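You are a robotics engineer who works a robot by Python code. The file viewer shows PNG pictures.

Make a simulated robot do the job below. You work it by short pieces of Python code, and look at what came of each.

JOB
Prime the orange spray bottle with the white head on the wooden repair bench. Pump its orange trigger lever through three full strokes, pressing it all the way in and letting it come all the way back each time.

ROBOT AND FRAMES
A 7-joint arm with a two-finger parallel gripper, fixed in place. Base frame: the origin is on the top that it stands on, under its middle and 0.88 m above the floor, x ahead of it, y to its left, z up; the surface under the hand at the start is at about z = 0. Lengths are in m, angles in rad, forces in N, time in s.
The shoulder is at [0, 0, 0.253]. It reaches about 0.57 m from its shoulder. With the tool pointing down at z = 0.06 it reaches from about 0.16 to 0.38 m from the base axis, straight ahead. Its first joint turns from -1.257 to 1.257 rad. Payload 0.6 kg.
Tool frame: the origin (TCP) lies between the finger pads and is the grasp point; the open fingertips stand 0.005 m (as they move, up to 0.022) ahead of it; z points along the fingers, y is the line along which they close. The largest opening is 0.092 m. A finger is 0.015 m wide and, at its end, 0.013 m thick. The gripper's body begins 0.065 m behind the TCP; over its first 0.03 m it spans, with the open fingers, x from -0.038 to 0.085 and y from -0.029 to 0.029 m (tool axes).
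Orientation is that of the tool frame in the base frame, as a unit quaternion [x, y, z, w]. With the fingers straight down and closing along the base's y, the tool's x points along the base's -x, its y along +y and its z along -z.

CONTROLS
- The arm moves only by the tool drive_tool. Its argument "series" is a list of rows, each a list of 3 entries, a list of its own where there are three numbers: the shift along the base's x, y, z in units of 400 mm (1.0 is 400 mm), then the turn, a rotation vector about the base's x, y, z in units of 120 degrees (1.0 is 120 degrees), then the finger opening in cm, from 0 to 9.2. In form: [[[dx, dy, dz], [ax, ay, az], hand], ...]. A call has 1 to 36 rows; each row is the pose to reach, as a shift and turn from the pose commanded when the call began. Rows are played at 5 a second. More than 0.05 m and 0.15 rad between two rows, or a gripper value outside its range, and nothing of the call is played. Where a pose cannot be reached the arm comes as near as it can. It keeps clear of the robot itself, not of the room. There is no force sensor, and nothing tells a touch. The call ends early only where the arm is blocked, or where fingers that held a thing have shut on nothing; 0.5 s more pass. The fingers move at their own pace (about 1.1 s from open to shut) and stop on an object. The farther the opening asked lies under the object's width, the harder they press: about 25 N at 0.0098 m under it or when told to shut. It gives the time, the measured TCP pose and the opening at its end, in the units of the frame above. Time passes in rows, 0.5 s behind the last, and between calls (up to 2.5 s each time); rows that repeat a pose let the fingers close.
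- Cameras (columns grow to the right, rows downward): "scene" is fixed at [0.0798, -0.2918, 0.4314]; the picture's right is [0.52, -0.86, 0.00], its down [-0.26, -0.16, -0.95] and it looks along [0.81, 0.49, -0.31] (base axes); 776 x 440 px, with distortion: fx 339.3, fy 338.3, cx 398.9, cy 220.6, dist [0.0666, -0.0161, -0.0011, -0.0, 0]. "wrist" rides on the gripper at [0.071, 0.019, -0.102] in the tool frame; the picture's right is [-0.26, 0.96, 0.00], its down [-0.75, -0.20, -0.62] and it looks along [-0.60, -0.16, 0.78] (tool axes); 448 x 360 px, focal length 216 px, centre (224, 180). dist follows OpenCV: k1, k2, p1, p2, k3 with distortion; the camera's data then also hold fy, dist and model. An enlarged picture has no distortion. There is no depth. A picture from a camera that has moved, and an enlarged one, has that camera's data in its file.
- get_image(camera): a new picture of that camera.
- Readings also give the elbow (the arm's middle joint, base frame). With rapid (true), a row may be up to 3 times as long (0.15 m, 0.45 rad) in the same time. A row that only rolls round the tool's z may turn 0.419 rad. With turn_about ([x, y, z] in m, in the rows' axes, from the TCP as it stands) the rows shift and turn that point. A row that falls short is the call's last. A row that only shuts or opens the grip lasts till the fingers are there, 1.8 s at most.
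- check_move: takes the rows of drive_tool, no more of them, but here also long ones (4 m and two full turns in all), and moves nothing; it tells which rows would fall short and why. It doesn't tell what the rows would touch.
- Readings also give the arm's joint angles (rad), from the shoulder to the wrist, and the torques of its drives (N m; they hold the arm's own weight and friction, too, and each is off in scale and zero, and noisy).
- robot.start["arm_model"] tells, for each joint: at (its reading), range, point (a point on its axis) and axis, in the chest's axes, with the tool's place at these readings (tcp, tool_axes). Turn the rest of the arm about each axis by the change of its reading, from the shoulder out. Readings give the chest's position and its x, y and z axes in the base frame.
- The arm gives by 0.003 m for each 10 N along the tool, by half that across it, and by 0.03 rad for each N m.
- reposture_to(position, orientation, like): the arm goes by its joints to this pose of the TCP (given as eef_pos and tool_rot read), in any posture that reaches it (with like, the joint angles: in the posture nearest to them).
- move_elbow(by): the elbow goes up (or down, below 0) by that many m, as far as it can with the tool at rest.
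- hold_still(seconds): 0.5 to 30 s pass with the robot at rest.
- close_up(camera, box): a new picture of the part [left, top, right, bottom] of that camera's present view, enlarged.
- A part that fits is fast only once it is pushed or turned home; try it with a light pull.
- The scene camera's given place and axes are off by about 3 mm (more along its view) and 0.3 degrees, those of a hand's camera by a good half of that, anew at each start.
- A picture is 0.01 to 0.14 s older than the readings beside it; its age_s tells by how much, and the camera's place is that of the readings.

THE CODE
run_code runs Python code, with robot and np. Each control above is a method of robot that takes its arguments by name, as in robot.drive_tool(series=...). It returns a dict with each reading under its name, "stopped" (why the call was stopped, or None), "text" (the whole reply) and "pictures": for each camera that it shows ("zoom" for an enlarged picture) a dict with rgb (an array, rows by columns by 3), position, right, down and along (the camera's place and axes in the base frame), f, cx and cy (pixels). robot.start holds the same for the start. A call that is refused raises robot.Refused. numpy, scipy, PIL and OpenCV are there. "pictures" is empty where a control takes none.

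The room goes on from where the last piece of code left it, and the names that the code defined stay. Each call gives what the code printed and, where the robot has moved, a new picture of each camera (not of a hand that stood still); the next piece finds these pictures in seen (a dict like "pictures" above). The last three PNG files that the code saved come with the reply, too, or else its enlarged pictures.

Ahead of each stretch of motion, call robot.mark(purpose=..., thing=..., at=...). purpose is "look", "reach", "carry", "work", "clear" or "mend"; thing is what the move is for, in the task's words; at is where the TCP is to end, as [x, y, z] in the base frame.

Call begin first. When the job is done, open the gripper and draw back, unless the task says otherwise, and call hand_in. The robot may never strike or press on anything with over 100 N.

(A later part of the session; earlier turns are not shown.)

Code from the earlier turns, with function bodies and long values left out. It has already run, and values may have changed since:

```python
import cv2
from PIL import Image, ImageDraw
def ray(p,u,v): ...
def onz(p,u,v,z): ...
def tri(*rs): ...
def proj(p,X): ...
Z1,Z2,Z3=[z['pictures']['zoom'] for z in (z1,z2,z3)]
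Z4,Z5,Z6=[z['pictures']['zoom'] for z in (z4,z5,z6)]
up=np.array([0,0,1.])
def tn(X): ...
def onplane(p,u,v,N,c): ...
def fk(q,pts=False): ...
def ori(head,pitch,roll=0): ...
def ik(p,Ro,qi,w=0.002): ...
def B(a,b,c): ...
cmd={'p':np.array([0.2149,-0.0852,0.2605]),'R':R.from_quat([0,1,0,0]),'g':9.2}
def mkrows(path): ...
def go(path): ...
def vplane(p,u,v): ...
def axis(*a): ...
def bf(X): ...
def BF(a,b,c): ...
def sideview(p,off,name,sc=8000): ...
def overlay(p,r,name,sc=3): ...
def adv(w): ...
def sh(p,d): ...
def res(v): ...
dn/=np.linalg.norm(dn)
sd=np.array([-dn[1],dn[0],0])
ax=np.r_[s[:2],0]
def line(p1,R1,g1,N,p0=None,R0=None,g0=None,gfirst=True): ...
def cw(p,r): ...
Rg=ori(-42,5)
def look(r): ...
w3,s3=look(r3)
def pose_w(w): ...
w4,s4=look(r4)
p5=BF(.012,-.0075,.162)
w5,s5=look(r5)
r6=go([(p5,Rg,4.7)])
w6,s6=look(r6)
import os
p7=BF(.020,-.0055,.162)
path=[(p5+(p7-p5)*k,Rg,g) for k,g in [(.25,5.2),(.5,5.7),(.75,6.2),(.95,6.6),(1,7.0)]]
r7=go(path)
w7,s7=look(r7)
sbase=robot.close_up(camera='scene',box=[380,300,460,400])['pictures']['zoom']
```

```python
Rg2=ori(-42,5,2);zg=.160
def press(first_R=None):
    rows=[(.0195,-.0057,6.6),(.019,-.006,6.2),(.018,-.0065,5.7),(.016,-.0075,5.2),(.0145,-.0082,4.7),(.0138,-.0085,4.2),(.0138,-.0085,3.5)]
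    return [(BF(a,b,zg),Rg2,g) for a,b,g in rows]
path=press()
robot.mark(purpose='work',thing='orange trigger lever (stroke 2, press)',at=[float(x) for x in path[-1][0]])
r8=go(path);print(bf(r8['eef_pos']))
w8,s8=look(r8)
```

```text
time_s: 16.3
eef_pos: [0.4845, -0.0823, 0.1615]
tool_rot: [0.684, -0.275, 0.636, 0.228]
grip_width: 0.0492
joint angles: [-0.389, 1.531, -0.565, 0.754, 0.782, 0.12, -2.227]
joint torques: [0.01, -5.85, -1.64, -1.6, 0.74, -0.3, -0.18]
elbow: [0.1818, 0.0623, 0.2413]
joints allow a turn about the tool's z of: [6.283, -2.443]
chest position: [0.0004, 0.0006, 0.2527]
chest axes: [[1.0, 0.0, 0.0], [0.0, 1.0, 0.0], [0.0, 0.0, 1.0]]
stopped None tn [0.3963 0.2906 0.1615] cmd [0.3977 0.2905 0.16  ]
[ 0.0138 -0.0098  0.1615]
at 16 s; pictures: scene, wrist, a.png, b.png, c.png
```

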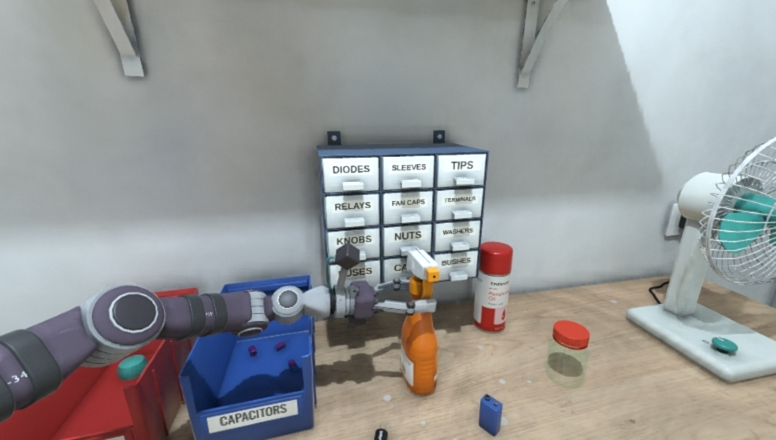

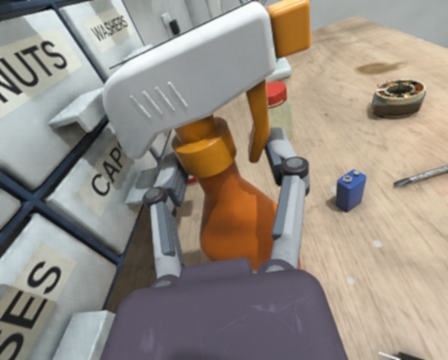

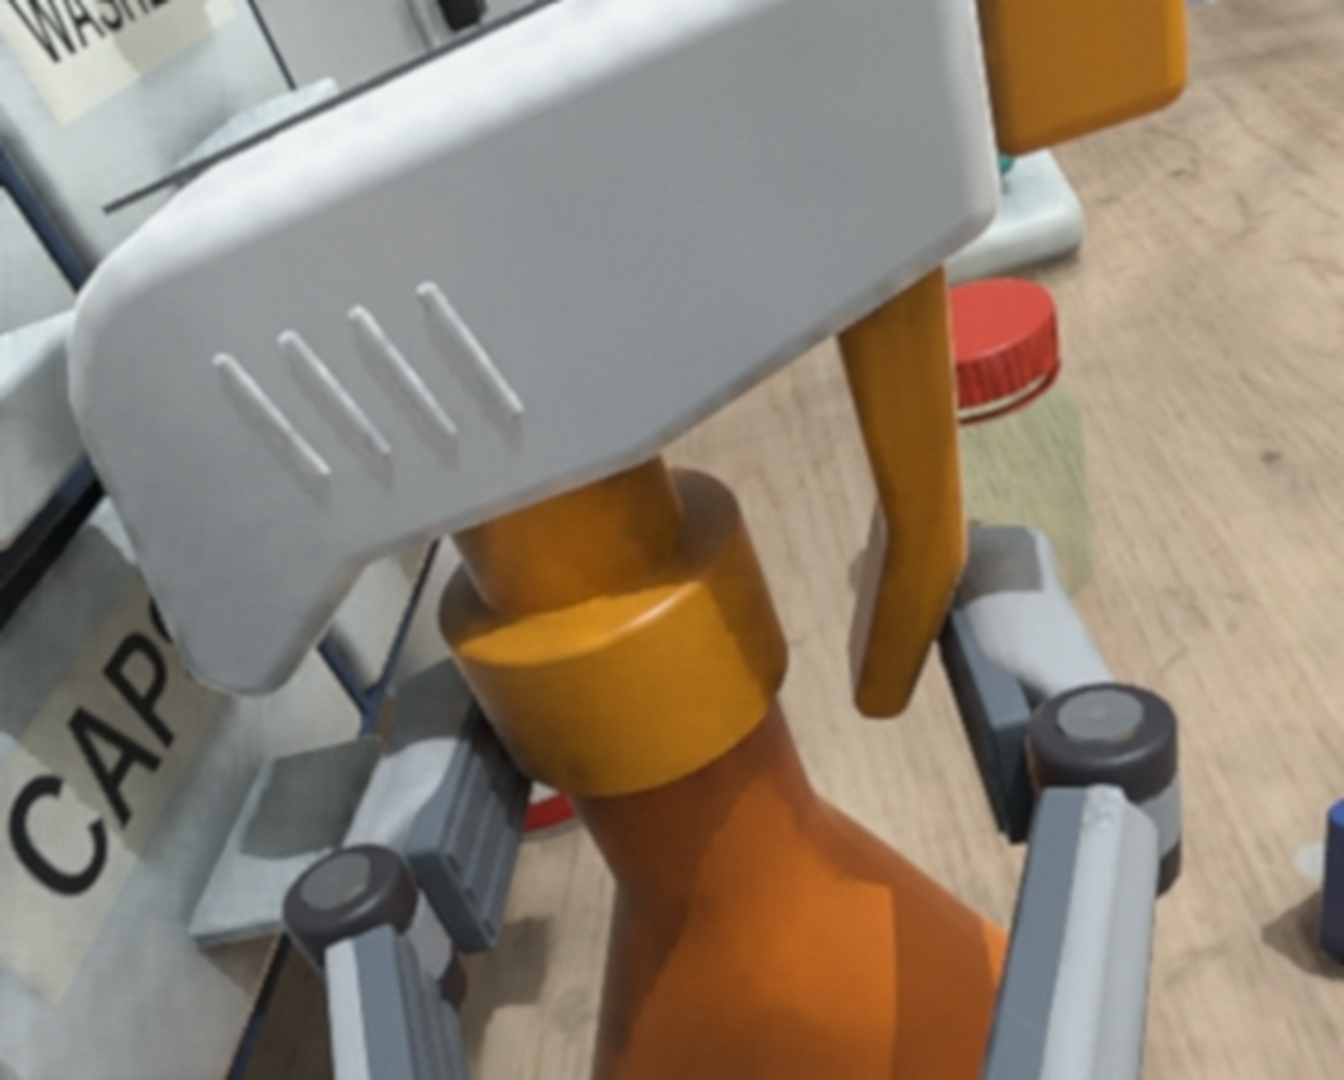

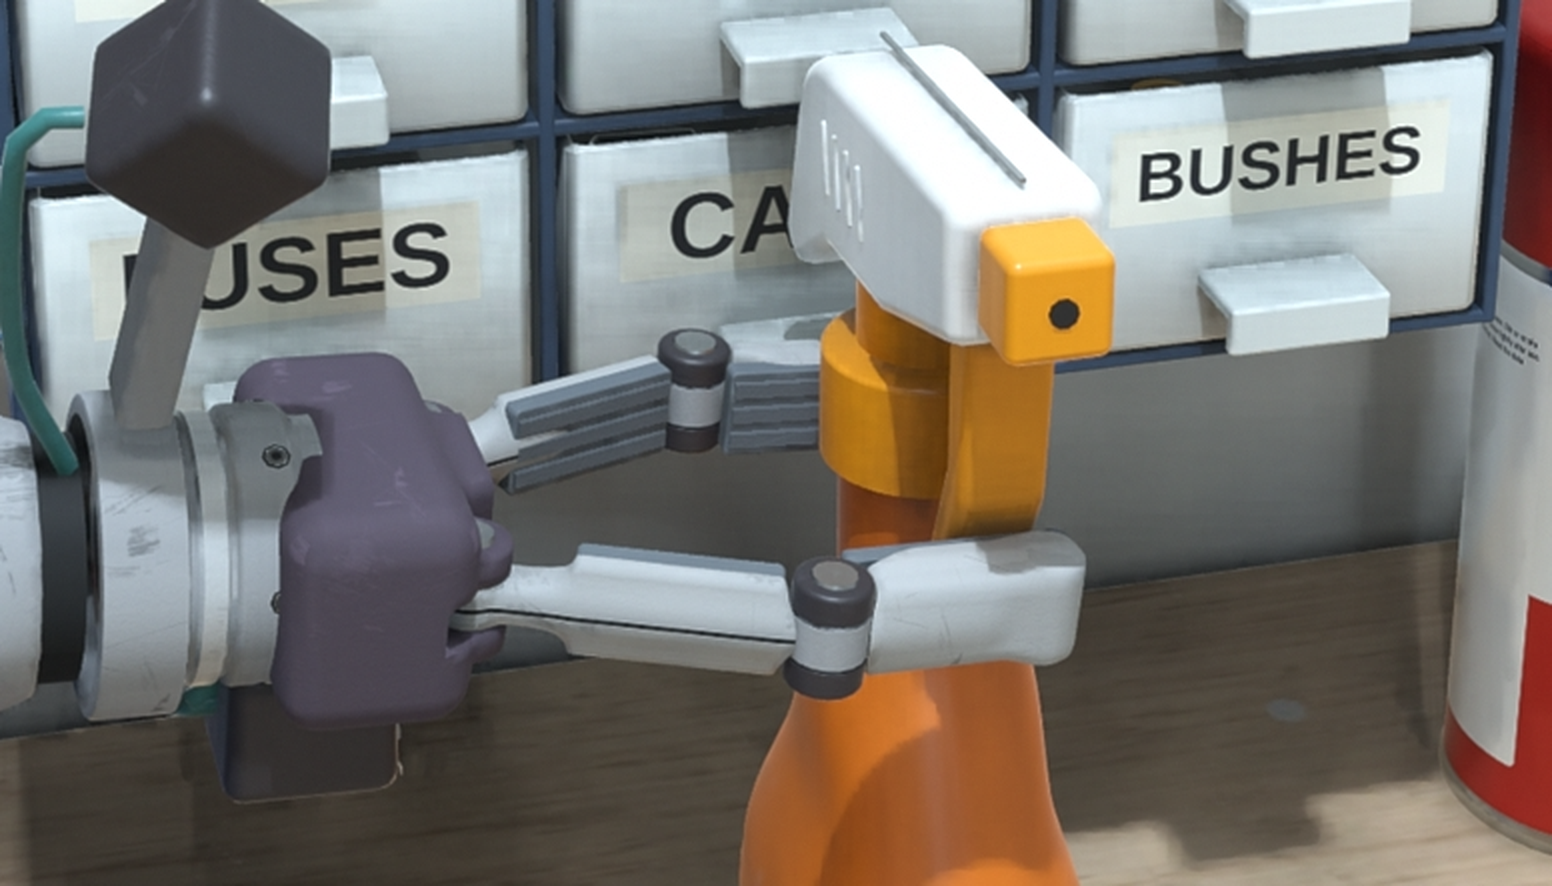

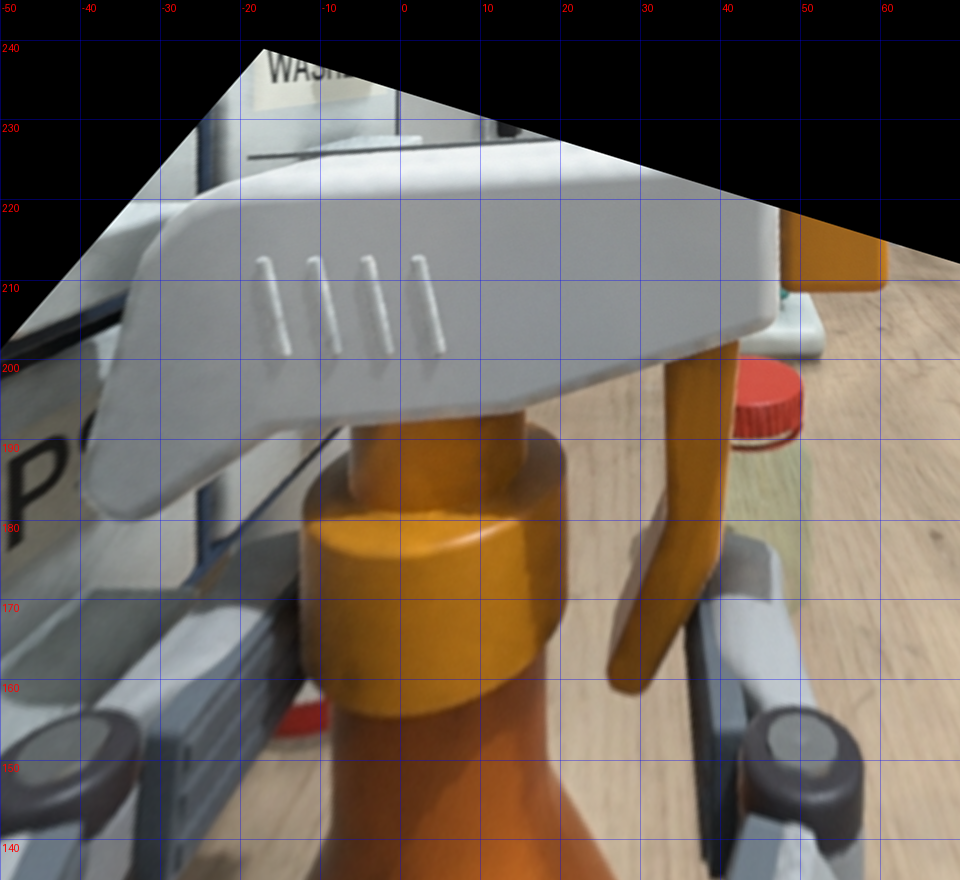

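```python
def release(a=.0205):
    p0=cmd['p'];p1=BF(a,-.005,zg)
    return [(p0+(p1-p0)*k,Rg2,g) for k,g in [(0.05,4.6),(.25,5.2),(.5,5.8),(.8,6.4),(1,7.0)]]
path=release()
robot.mark(purpose='work',thing='orange trigger lever (stroke 2, let it come back)',at=[float(x) for x in path[-1][0]])
r9=go(path);print(bf(r9['eef_pos']))
w9,s9=look(r9);os.remove('a.png')
```

```text
time_s: 17.7
eef_pos: [0.4832, -0.0907, 0.1601]
tool_rot: [0.684, -0.277, 0.635, 0.231]
grip_width: 0.0701
joint angles: [-0.38, 1.51, -0.56, 0.805, 0.771, 0.086, -2.213]
joint torques: [0.35, -5.86, -1.91, -2.11, 0.73, -0.26, -0.03]
elbow: [0.1818, 0.0613, 0.2467]
joints allow a turn about the tool's z of: [6.283, -2.443]
chest position: [0.0004, 0.0006, 0.2527]
chest axes: [[1.0, 0.0, 0.0], [0.0, 1.0, 0.0], [0.0, 0.0, 1.0]]
stopped None tn [0.4015 0.2838 0.1601] cmd [0.4013 0.2839 0.16  ]
[ 0.0206 -0.0048  0.1601]
at 18 s; pictures: scene, wrist, b.png, c.png
```

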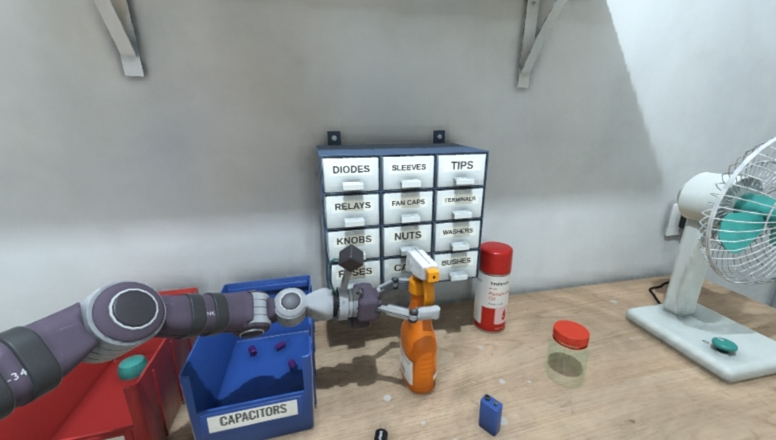

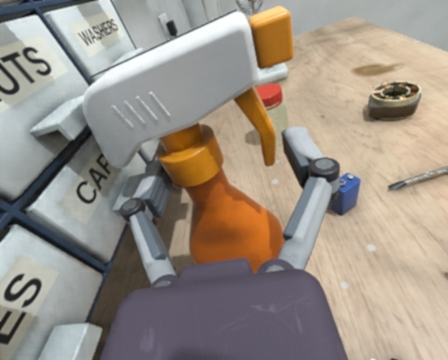

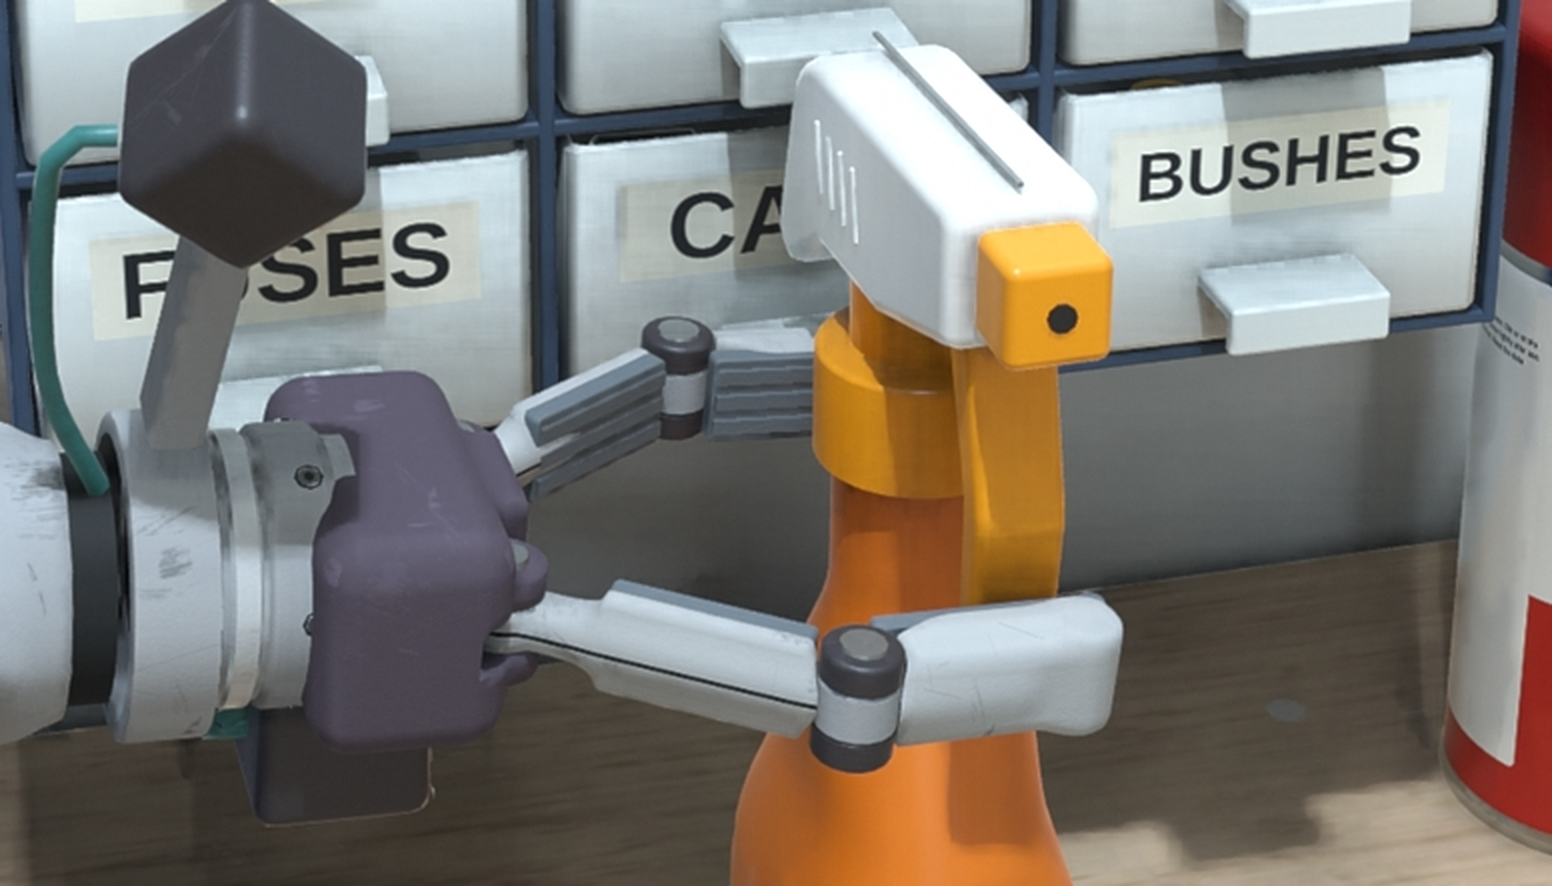

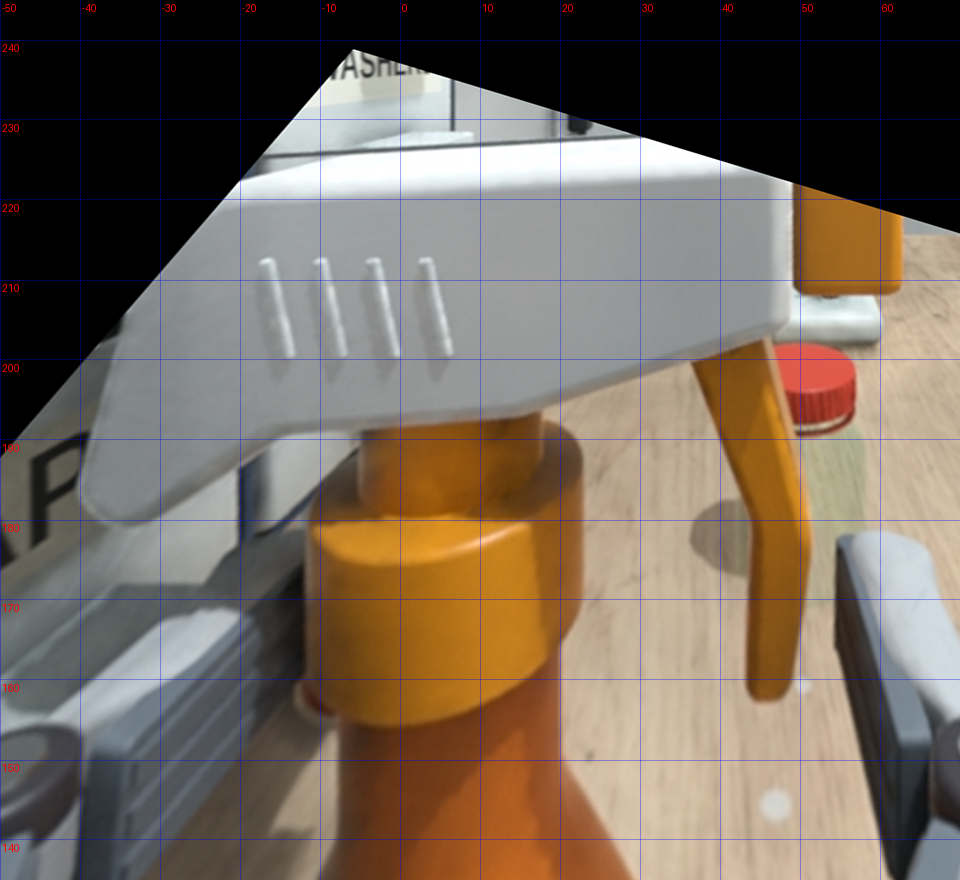

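```python
rows=[(.0205,-.005,6.6),(.020,-.005,6.2),(.019,-.0055,5.7),(.017,-.0062,5.2),(.0155,-.0068,4.7),(.0148,-.007,4.2),(.0148,-.007,3.5)]
path=[(BF(a,b,zg),Rg2,g) for a,b,g in rows]
robot.mark(purpose='work',thing='orange trigger lever (stroke 3, press)',at=[float(x) for x in path[-1][0]])
r10=go(path);print(bf(r10['eef_pos']))
w10,s10=look(r10);os.remove('a.png')
```

```text
time_s: 20.4
eef_pos: [0.4852, -0.0849, 0.1607]
tool_rot: [0.682, -0.276, 0.636, 0.231]
grip_width: 0.0489
joint angles: [-0.382, 1.543, -0.574, 0.74, 0.782, 0.124, -2.222]
joint torques: [-0.02, -7.95, -2.78, -2.74, 1.56, -0.82, -0.04]
elbow: [0.1801, 0.0617, 0.2413]
joints allow a turn about the tool's z of: [6.283, -2.443]
chest position: [0.0004, 0.0006, 0.2527]
chest axes: [[1.0, 0.0, -0.0001], [0.0, 1.0, 0.0], [0.0001, 0.0, 1.0]]
stopped None tn [0.3987 0.2892 0.1607] cmd [0.3992 0.2896 0.16  ]
[ 0.0151 -0.0075  0.1607]
at 20 s; pictures: scene, wrist, b.png, c.png
```

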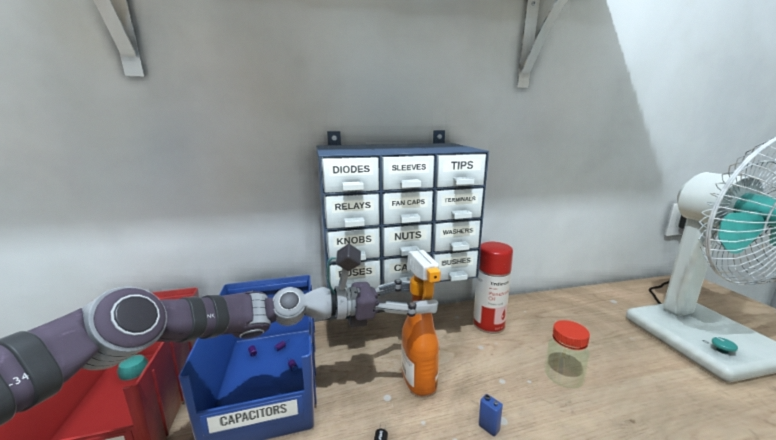

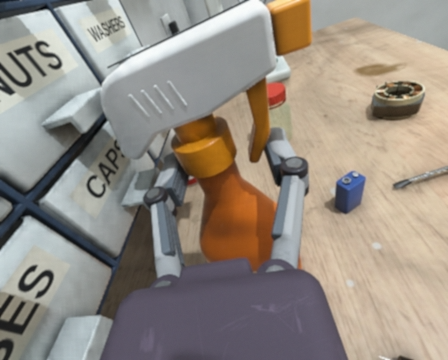

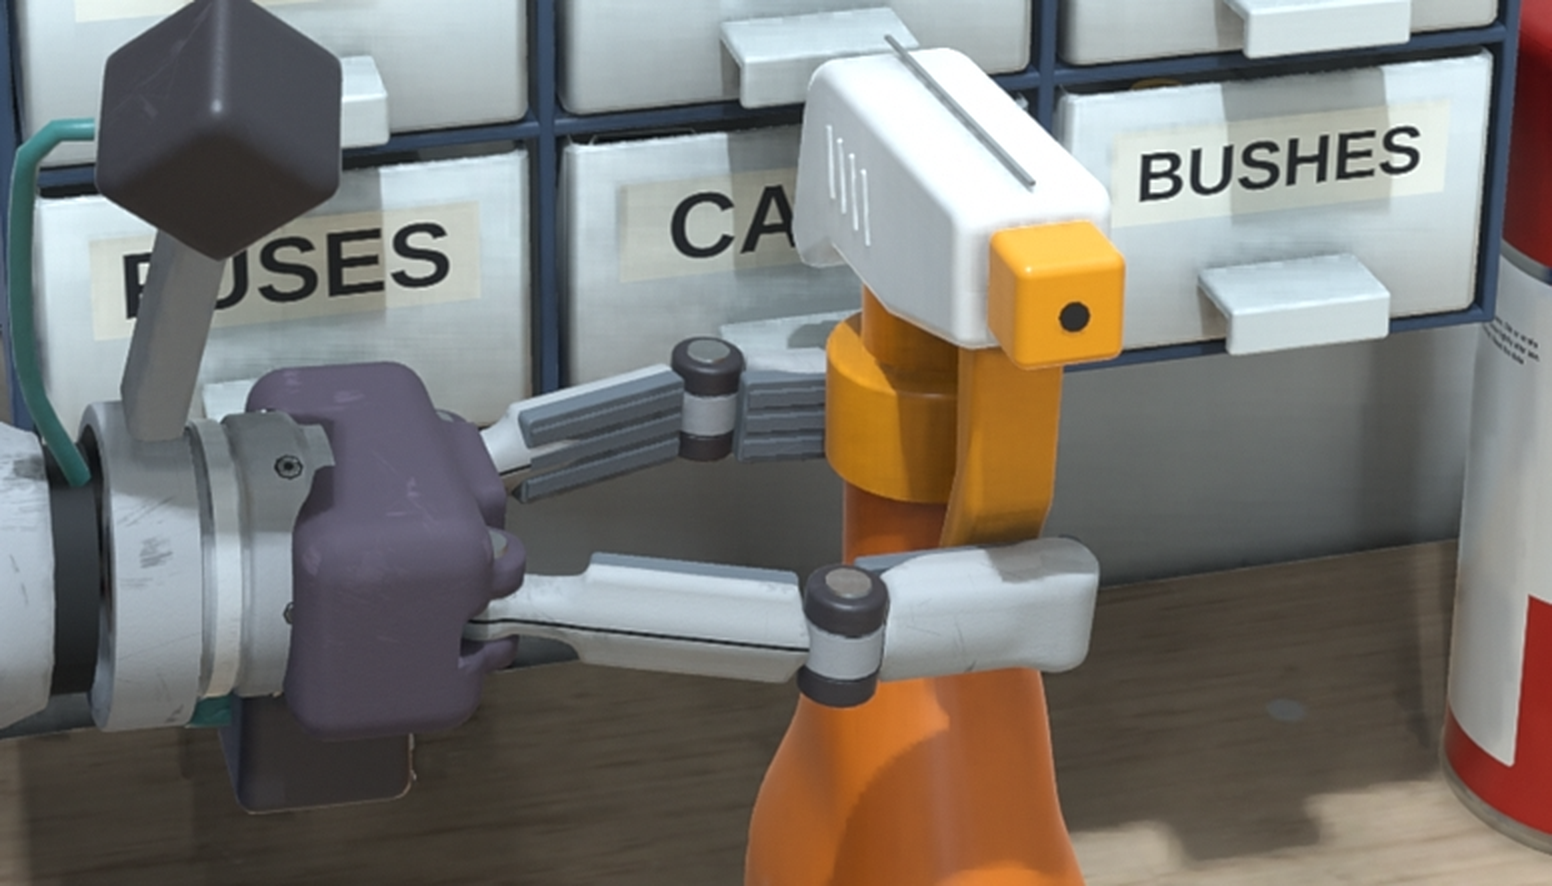

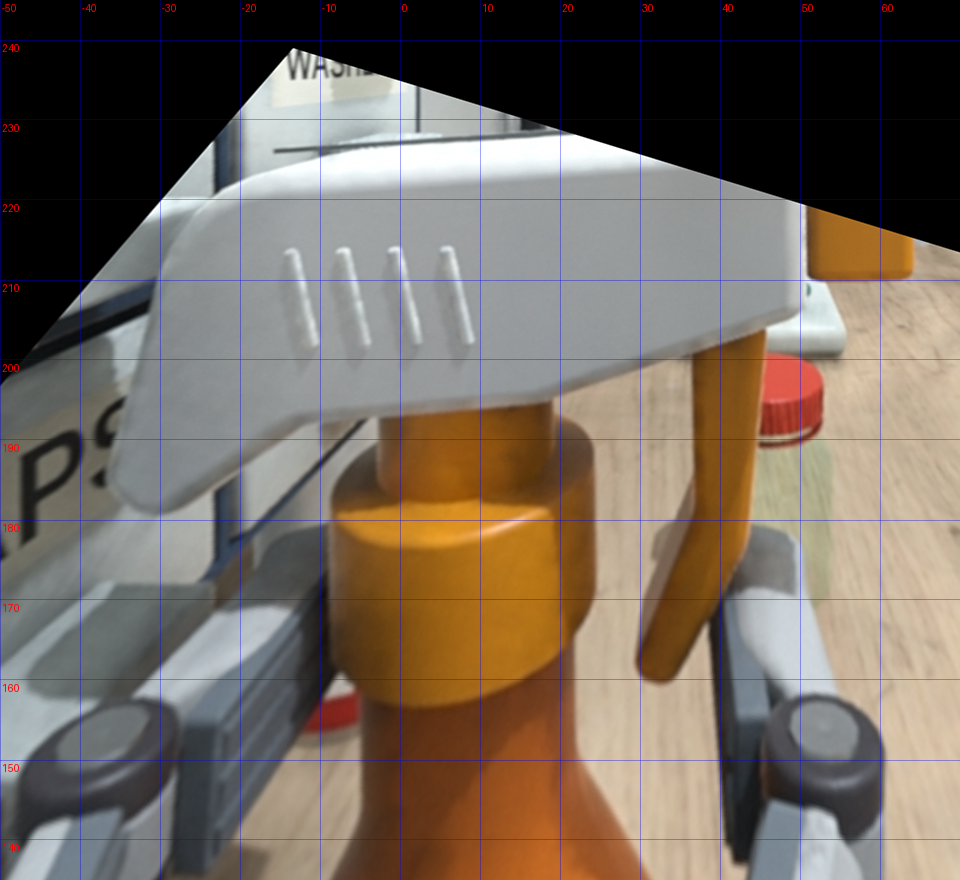

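```python
path=release(.0222)
robot.mark(purpose='work',thing='orange trigger lever (stroke 3, let it come back)',at=[float(x) for x in path[-1][0]])
r11=go(path);print(bf(r11['eef_pos']))
w11,s11=look(r11);os.remove('a.png')
def trig_angle(p,sc=10000):
    a=np.arange(-0.05,0.07,1/sc);z=np.arange(0.245,0.135,-1/sc);A,Zz=np.meshgrid(a,z)
    uv=proj(p,ax+A[...,None]*dn-0.007*sd+Zz[...,None]*up).astype(np.float32)
    im=cv2.remap(p['rgb'],uv[...,0],uv[...,1],cv2.INTER_CUBIC);h=cv2.cvtColor(im,cv2.COLOR_RGB2HSV)
    m=((h[...,1]>150)&(h[...,0]>10)&(h[...,0]<28)).astype(np.uint8)
    k,lab,st,cen=cv2.connectedComponentsWithStats(m)
    i=[j for j in range(1,k) if st[j,4]>8000 and a[int(cen[j,0])]>0.027 and z[int(cen[j,1])]<0.2][0];T=lab==i
    rr_=[j for j in range(len(z)) if 0.184<z[j]<0.196];xs=[a[np.where(T[j])[0].min()] for j in rr_]
    t1=np.degrees(np.arctan(np.polyfit(z[rr_],xs,1)[0]))
    top=np.where(T.any(1))[0].min();cols=np.where(T[top+35])[0];cols=cols[10:-20]
    t2=np.degrees(np.arctan(np.polyfit(a[cols],[z[np.where(T[:,c])[0].min()] for c in cols],1)[0]))
    return round(t1,1),round(t2,1),round(t1-t2,1)
for nme,p in [('rest',w3),('in1a',w4),('in1',w5),('half grip',w6),('out1',w7),('in2',w8),('out2',w9),('in3',w10),('out3',w11)]:
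    try: print(nme,trig_angle(p))
    except Exception as e: print(nme,e)
```

```text
time_s: 22.9
eef_pos: [0.4817, -0.0908, 0.1619]
tool_rot: [0.683, -0.273, 0.636, 0.232]
grip_width: 0.0704
joint angles: [-0.387, 1.506, -0.564, 0.826, 0.773, 0.073, -2.204]
joint torques: [0.74, -5.08, -1.6, -1.67, 0.88, -0.12, 0.03]
elbow: [0.1811, 0.0589, 0.2461]
joints allow a turn about the tool's z of: [6.283, -2.443]
chest position: [0.0004, 0.0006, 0.2527]
chest axes: [[1.0, 0.0, 0.0], [0.0, 1.0, 0.0], [0.0, 0.0, 1.0]]
stopped None tn [0.4005 0.2826 0.1619] cmd [0.4013 0.2822 0.16  ]
[ 0.0218 -0.0058  0.1619]
rest (np.float64(-19.6), np.float64(16.6), np.float64(-36.2))
in1a (np.float64(-1.1), np.float64(17.9), np.float64(-18.9))
in1 (np.float64(-1.0), np.float64(17.4), np.float64(-18.4))
half grip (np.float64(-3.7), np.float64(17.7), np.float64(-21.5))
out1 (np.float64(-20.6), np.float64(17.4), np.float64(-38.0))
in2 (np.float64(-1.3), np.float64(18.3), np.float64(-19.6))
out2 (np.float64(-20.9), np.float64(18.2), np.float64(-39.1))
in3 (np.float64(-0.9), np.float64(17.7), np.float64(-18.6))
out3 (np.float64(-20.1), np.float64(17.4), np.float64(-37.5))
at 23 s; pictures: scene, wrist, b.png, c.png
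```

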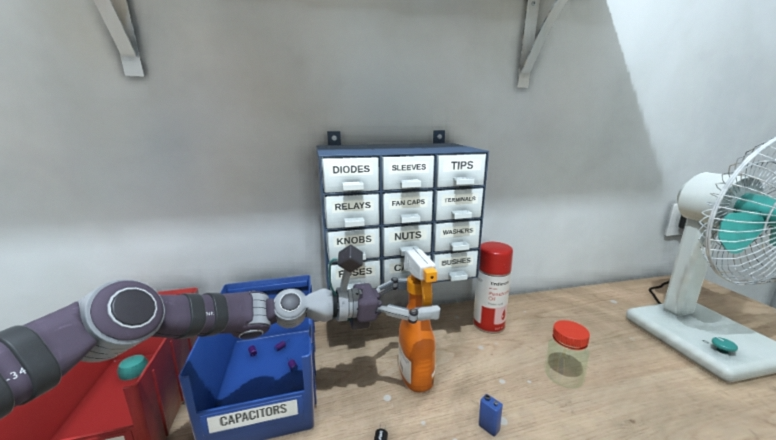

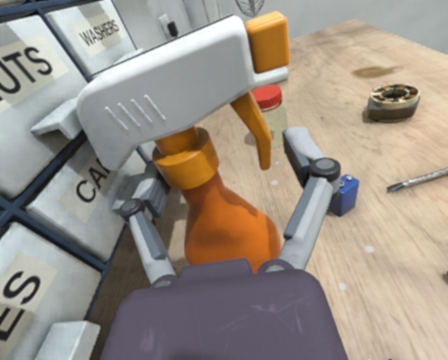

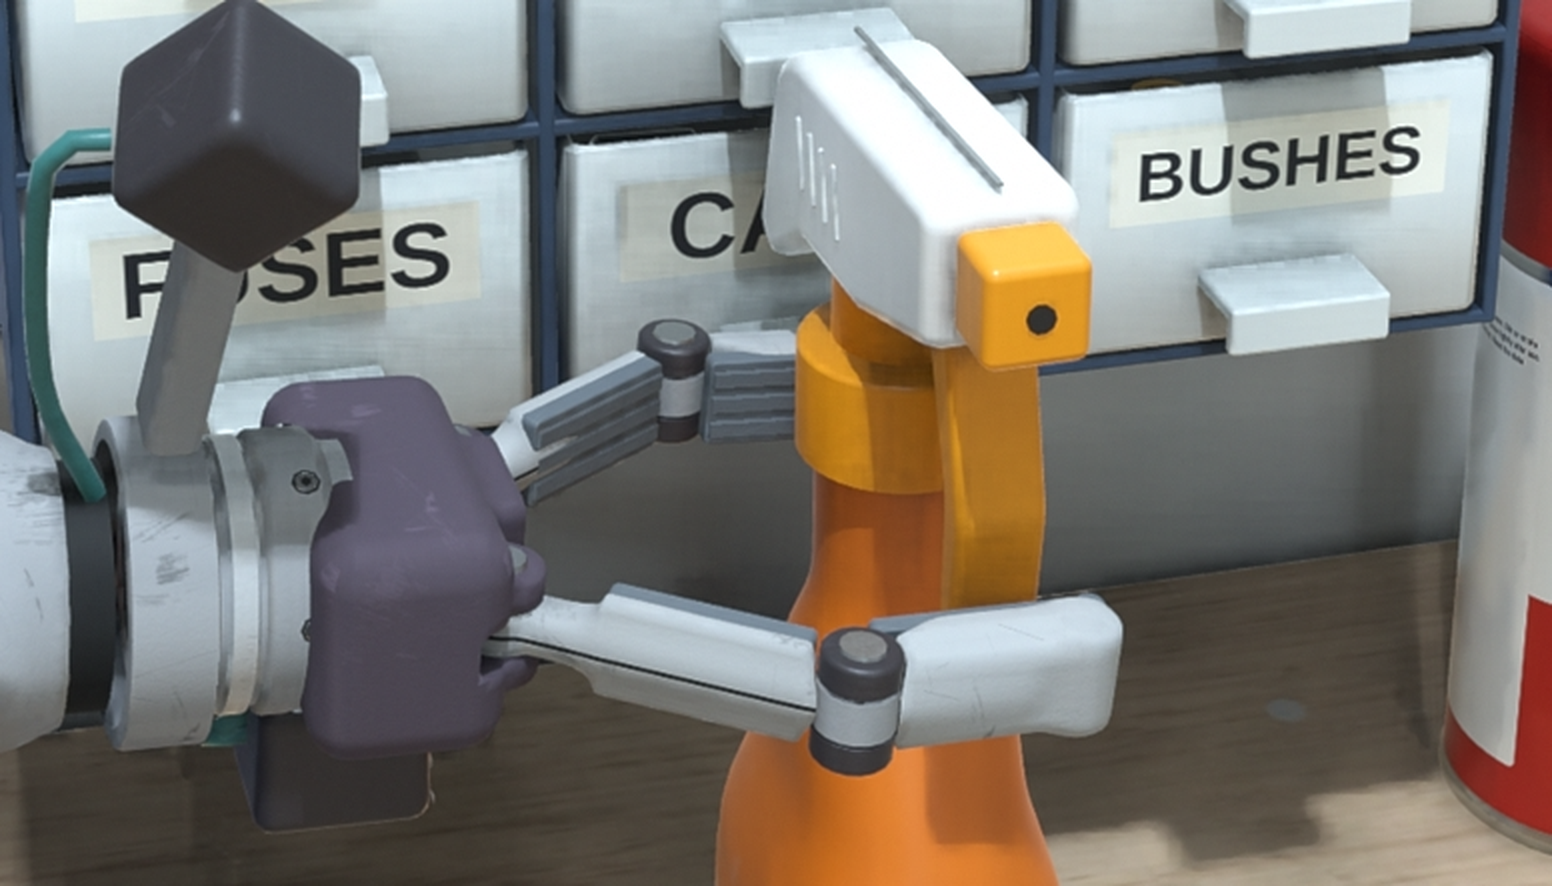

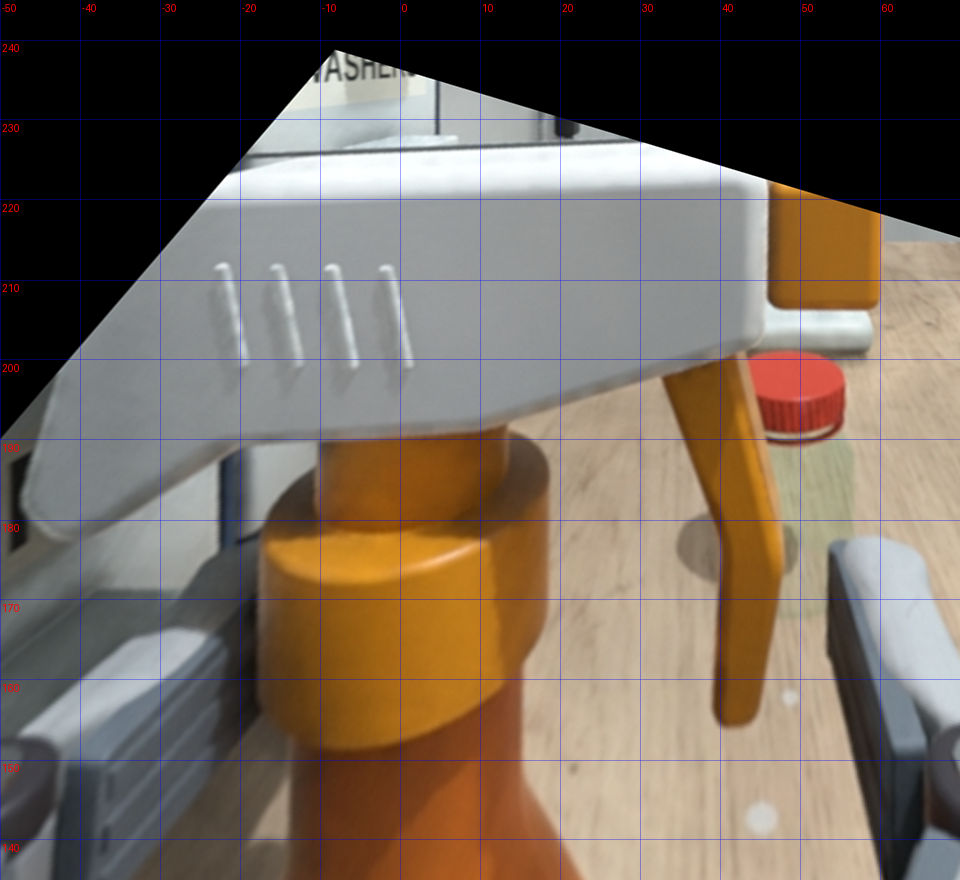

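```python
rows=[(.0195,-.006,.160,5,7.0),(.0183,-.011,.1605,5,7.0),(.018,-.021,.162,5,7.0),(.018,-.035,.166,5.5,7.0),(.021,-.051,.175,6.5,7.0),(.031,-.067,.188,8,7.0),(.046,-.080,.201,10,7.6),(.060,-.089,.211,11.5,8.4),(.067,-.093,.215,12,9.2)]
path=[(BF(a,b,z),ori(-42,pt,2),g) for a,b,z,pt,g in rows]
print(robot.check_move(series=mkrows(path))['text'])
robot.mark(purpose='clear',thing='orange spray bottle',at=[float(x) for x in path[-1][0]])
r12=go(path)
e1=robot.close_up(camera='scene',box=[340,230,500,400])['pictures']['zoom']
Image.fromarray(np.vstack([Z1['rgb'],e1['rgb']])).save('a.png')
```

```text
every row is in reach
time_s: 25.2
eef_pos: [0.3883, -0.062, 0.2181]
tool_rot: [0.721, -0.29, 0.592, 0.214]
grip_width: 0.0916
joint angles: [-0.67, 0.791, -0.415, 1.824, 0.897, -0.133, -2.131]
joint torques: [-0.09, -3.76, -1.24, -1.94, 0.91, -0.22, 0.01]
elbow: [0.1237, 0.0851, 0.3726]
joints allow a turn about the tool's z of: [5.236, -1.745]
chest position: [0.0004, 0.0006, 0.2527]
chest axes: [[1.0, 0.0, 0.0], [0.0, 1.0, 0.0], [0.0, 0.0, 1.0]]
stopped None tn [0.3148 0.2356 0.2181] cmd [0.3142 0.2359 0.215 ]
at 25 s; pictures: scene, wrist, a.png
```

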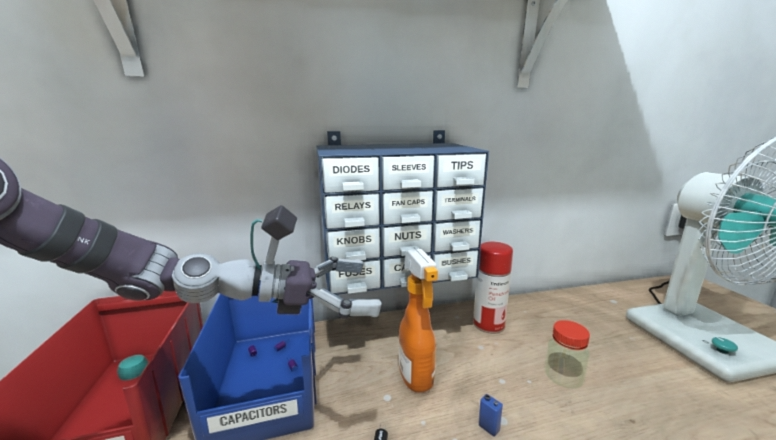

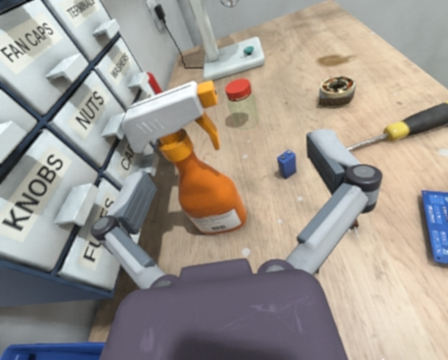

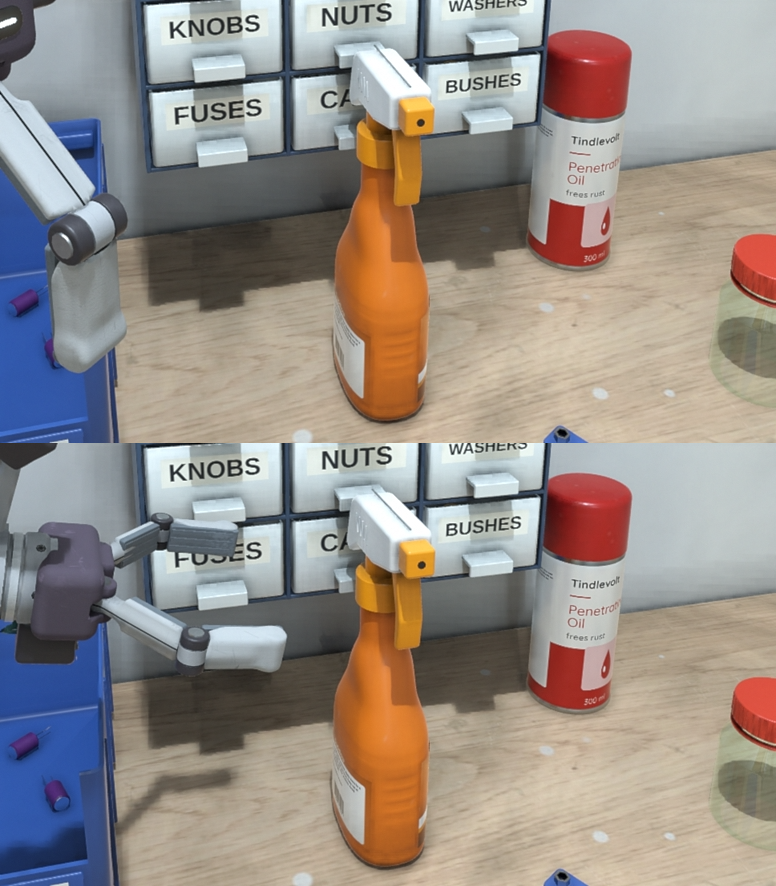

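Request:
hand_in()

```text
Handed in.
```

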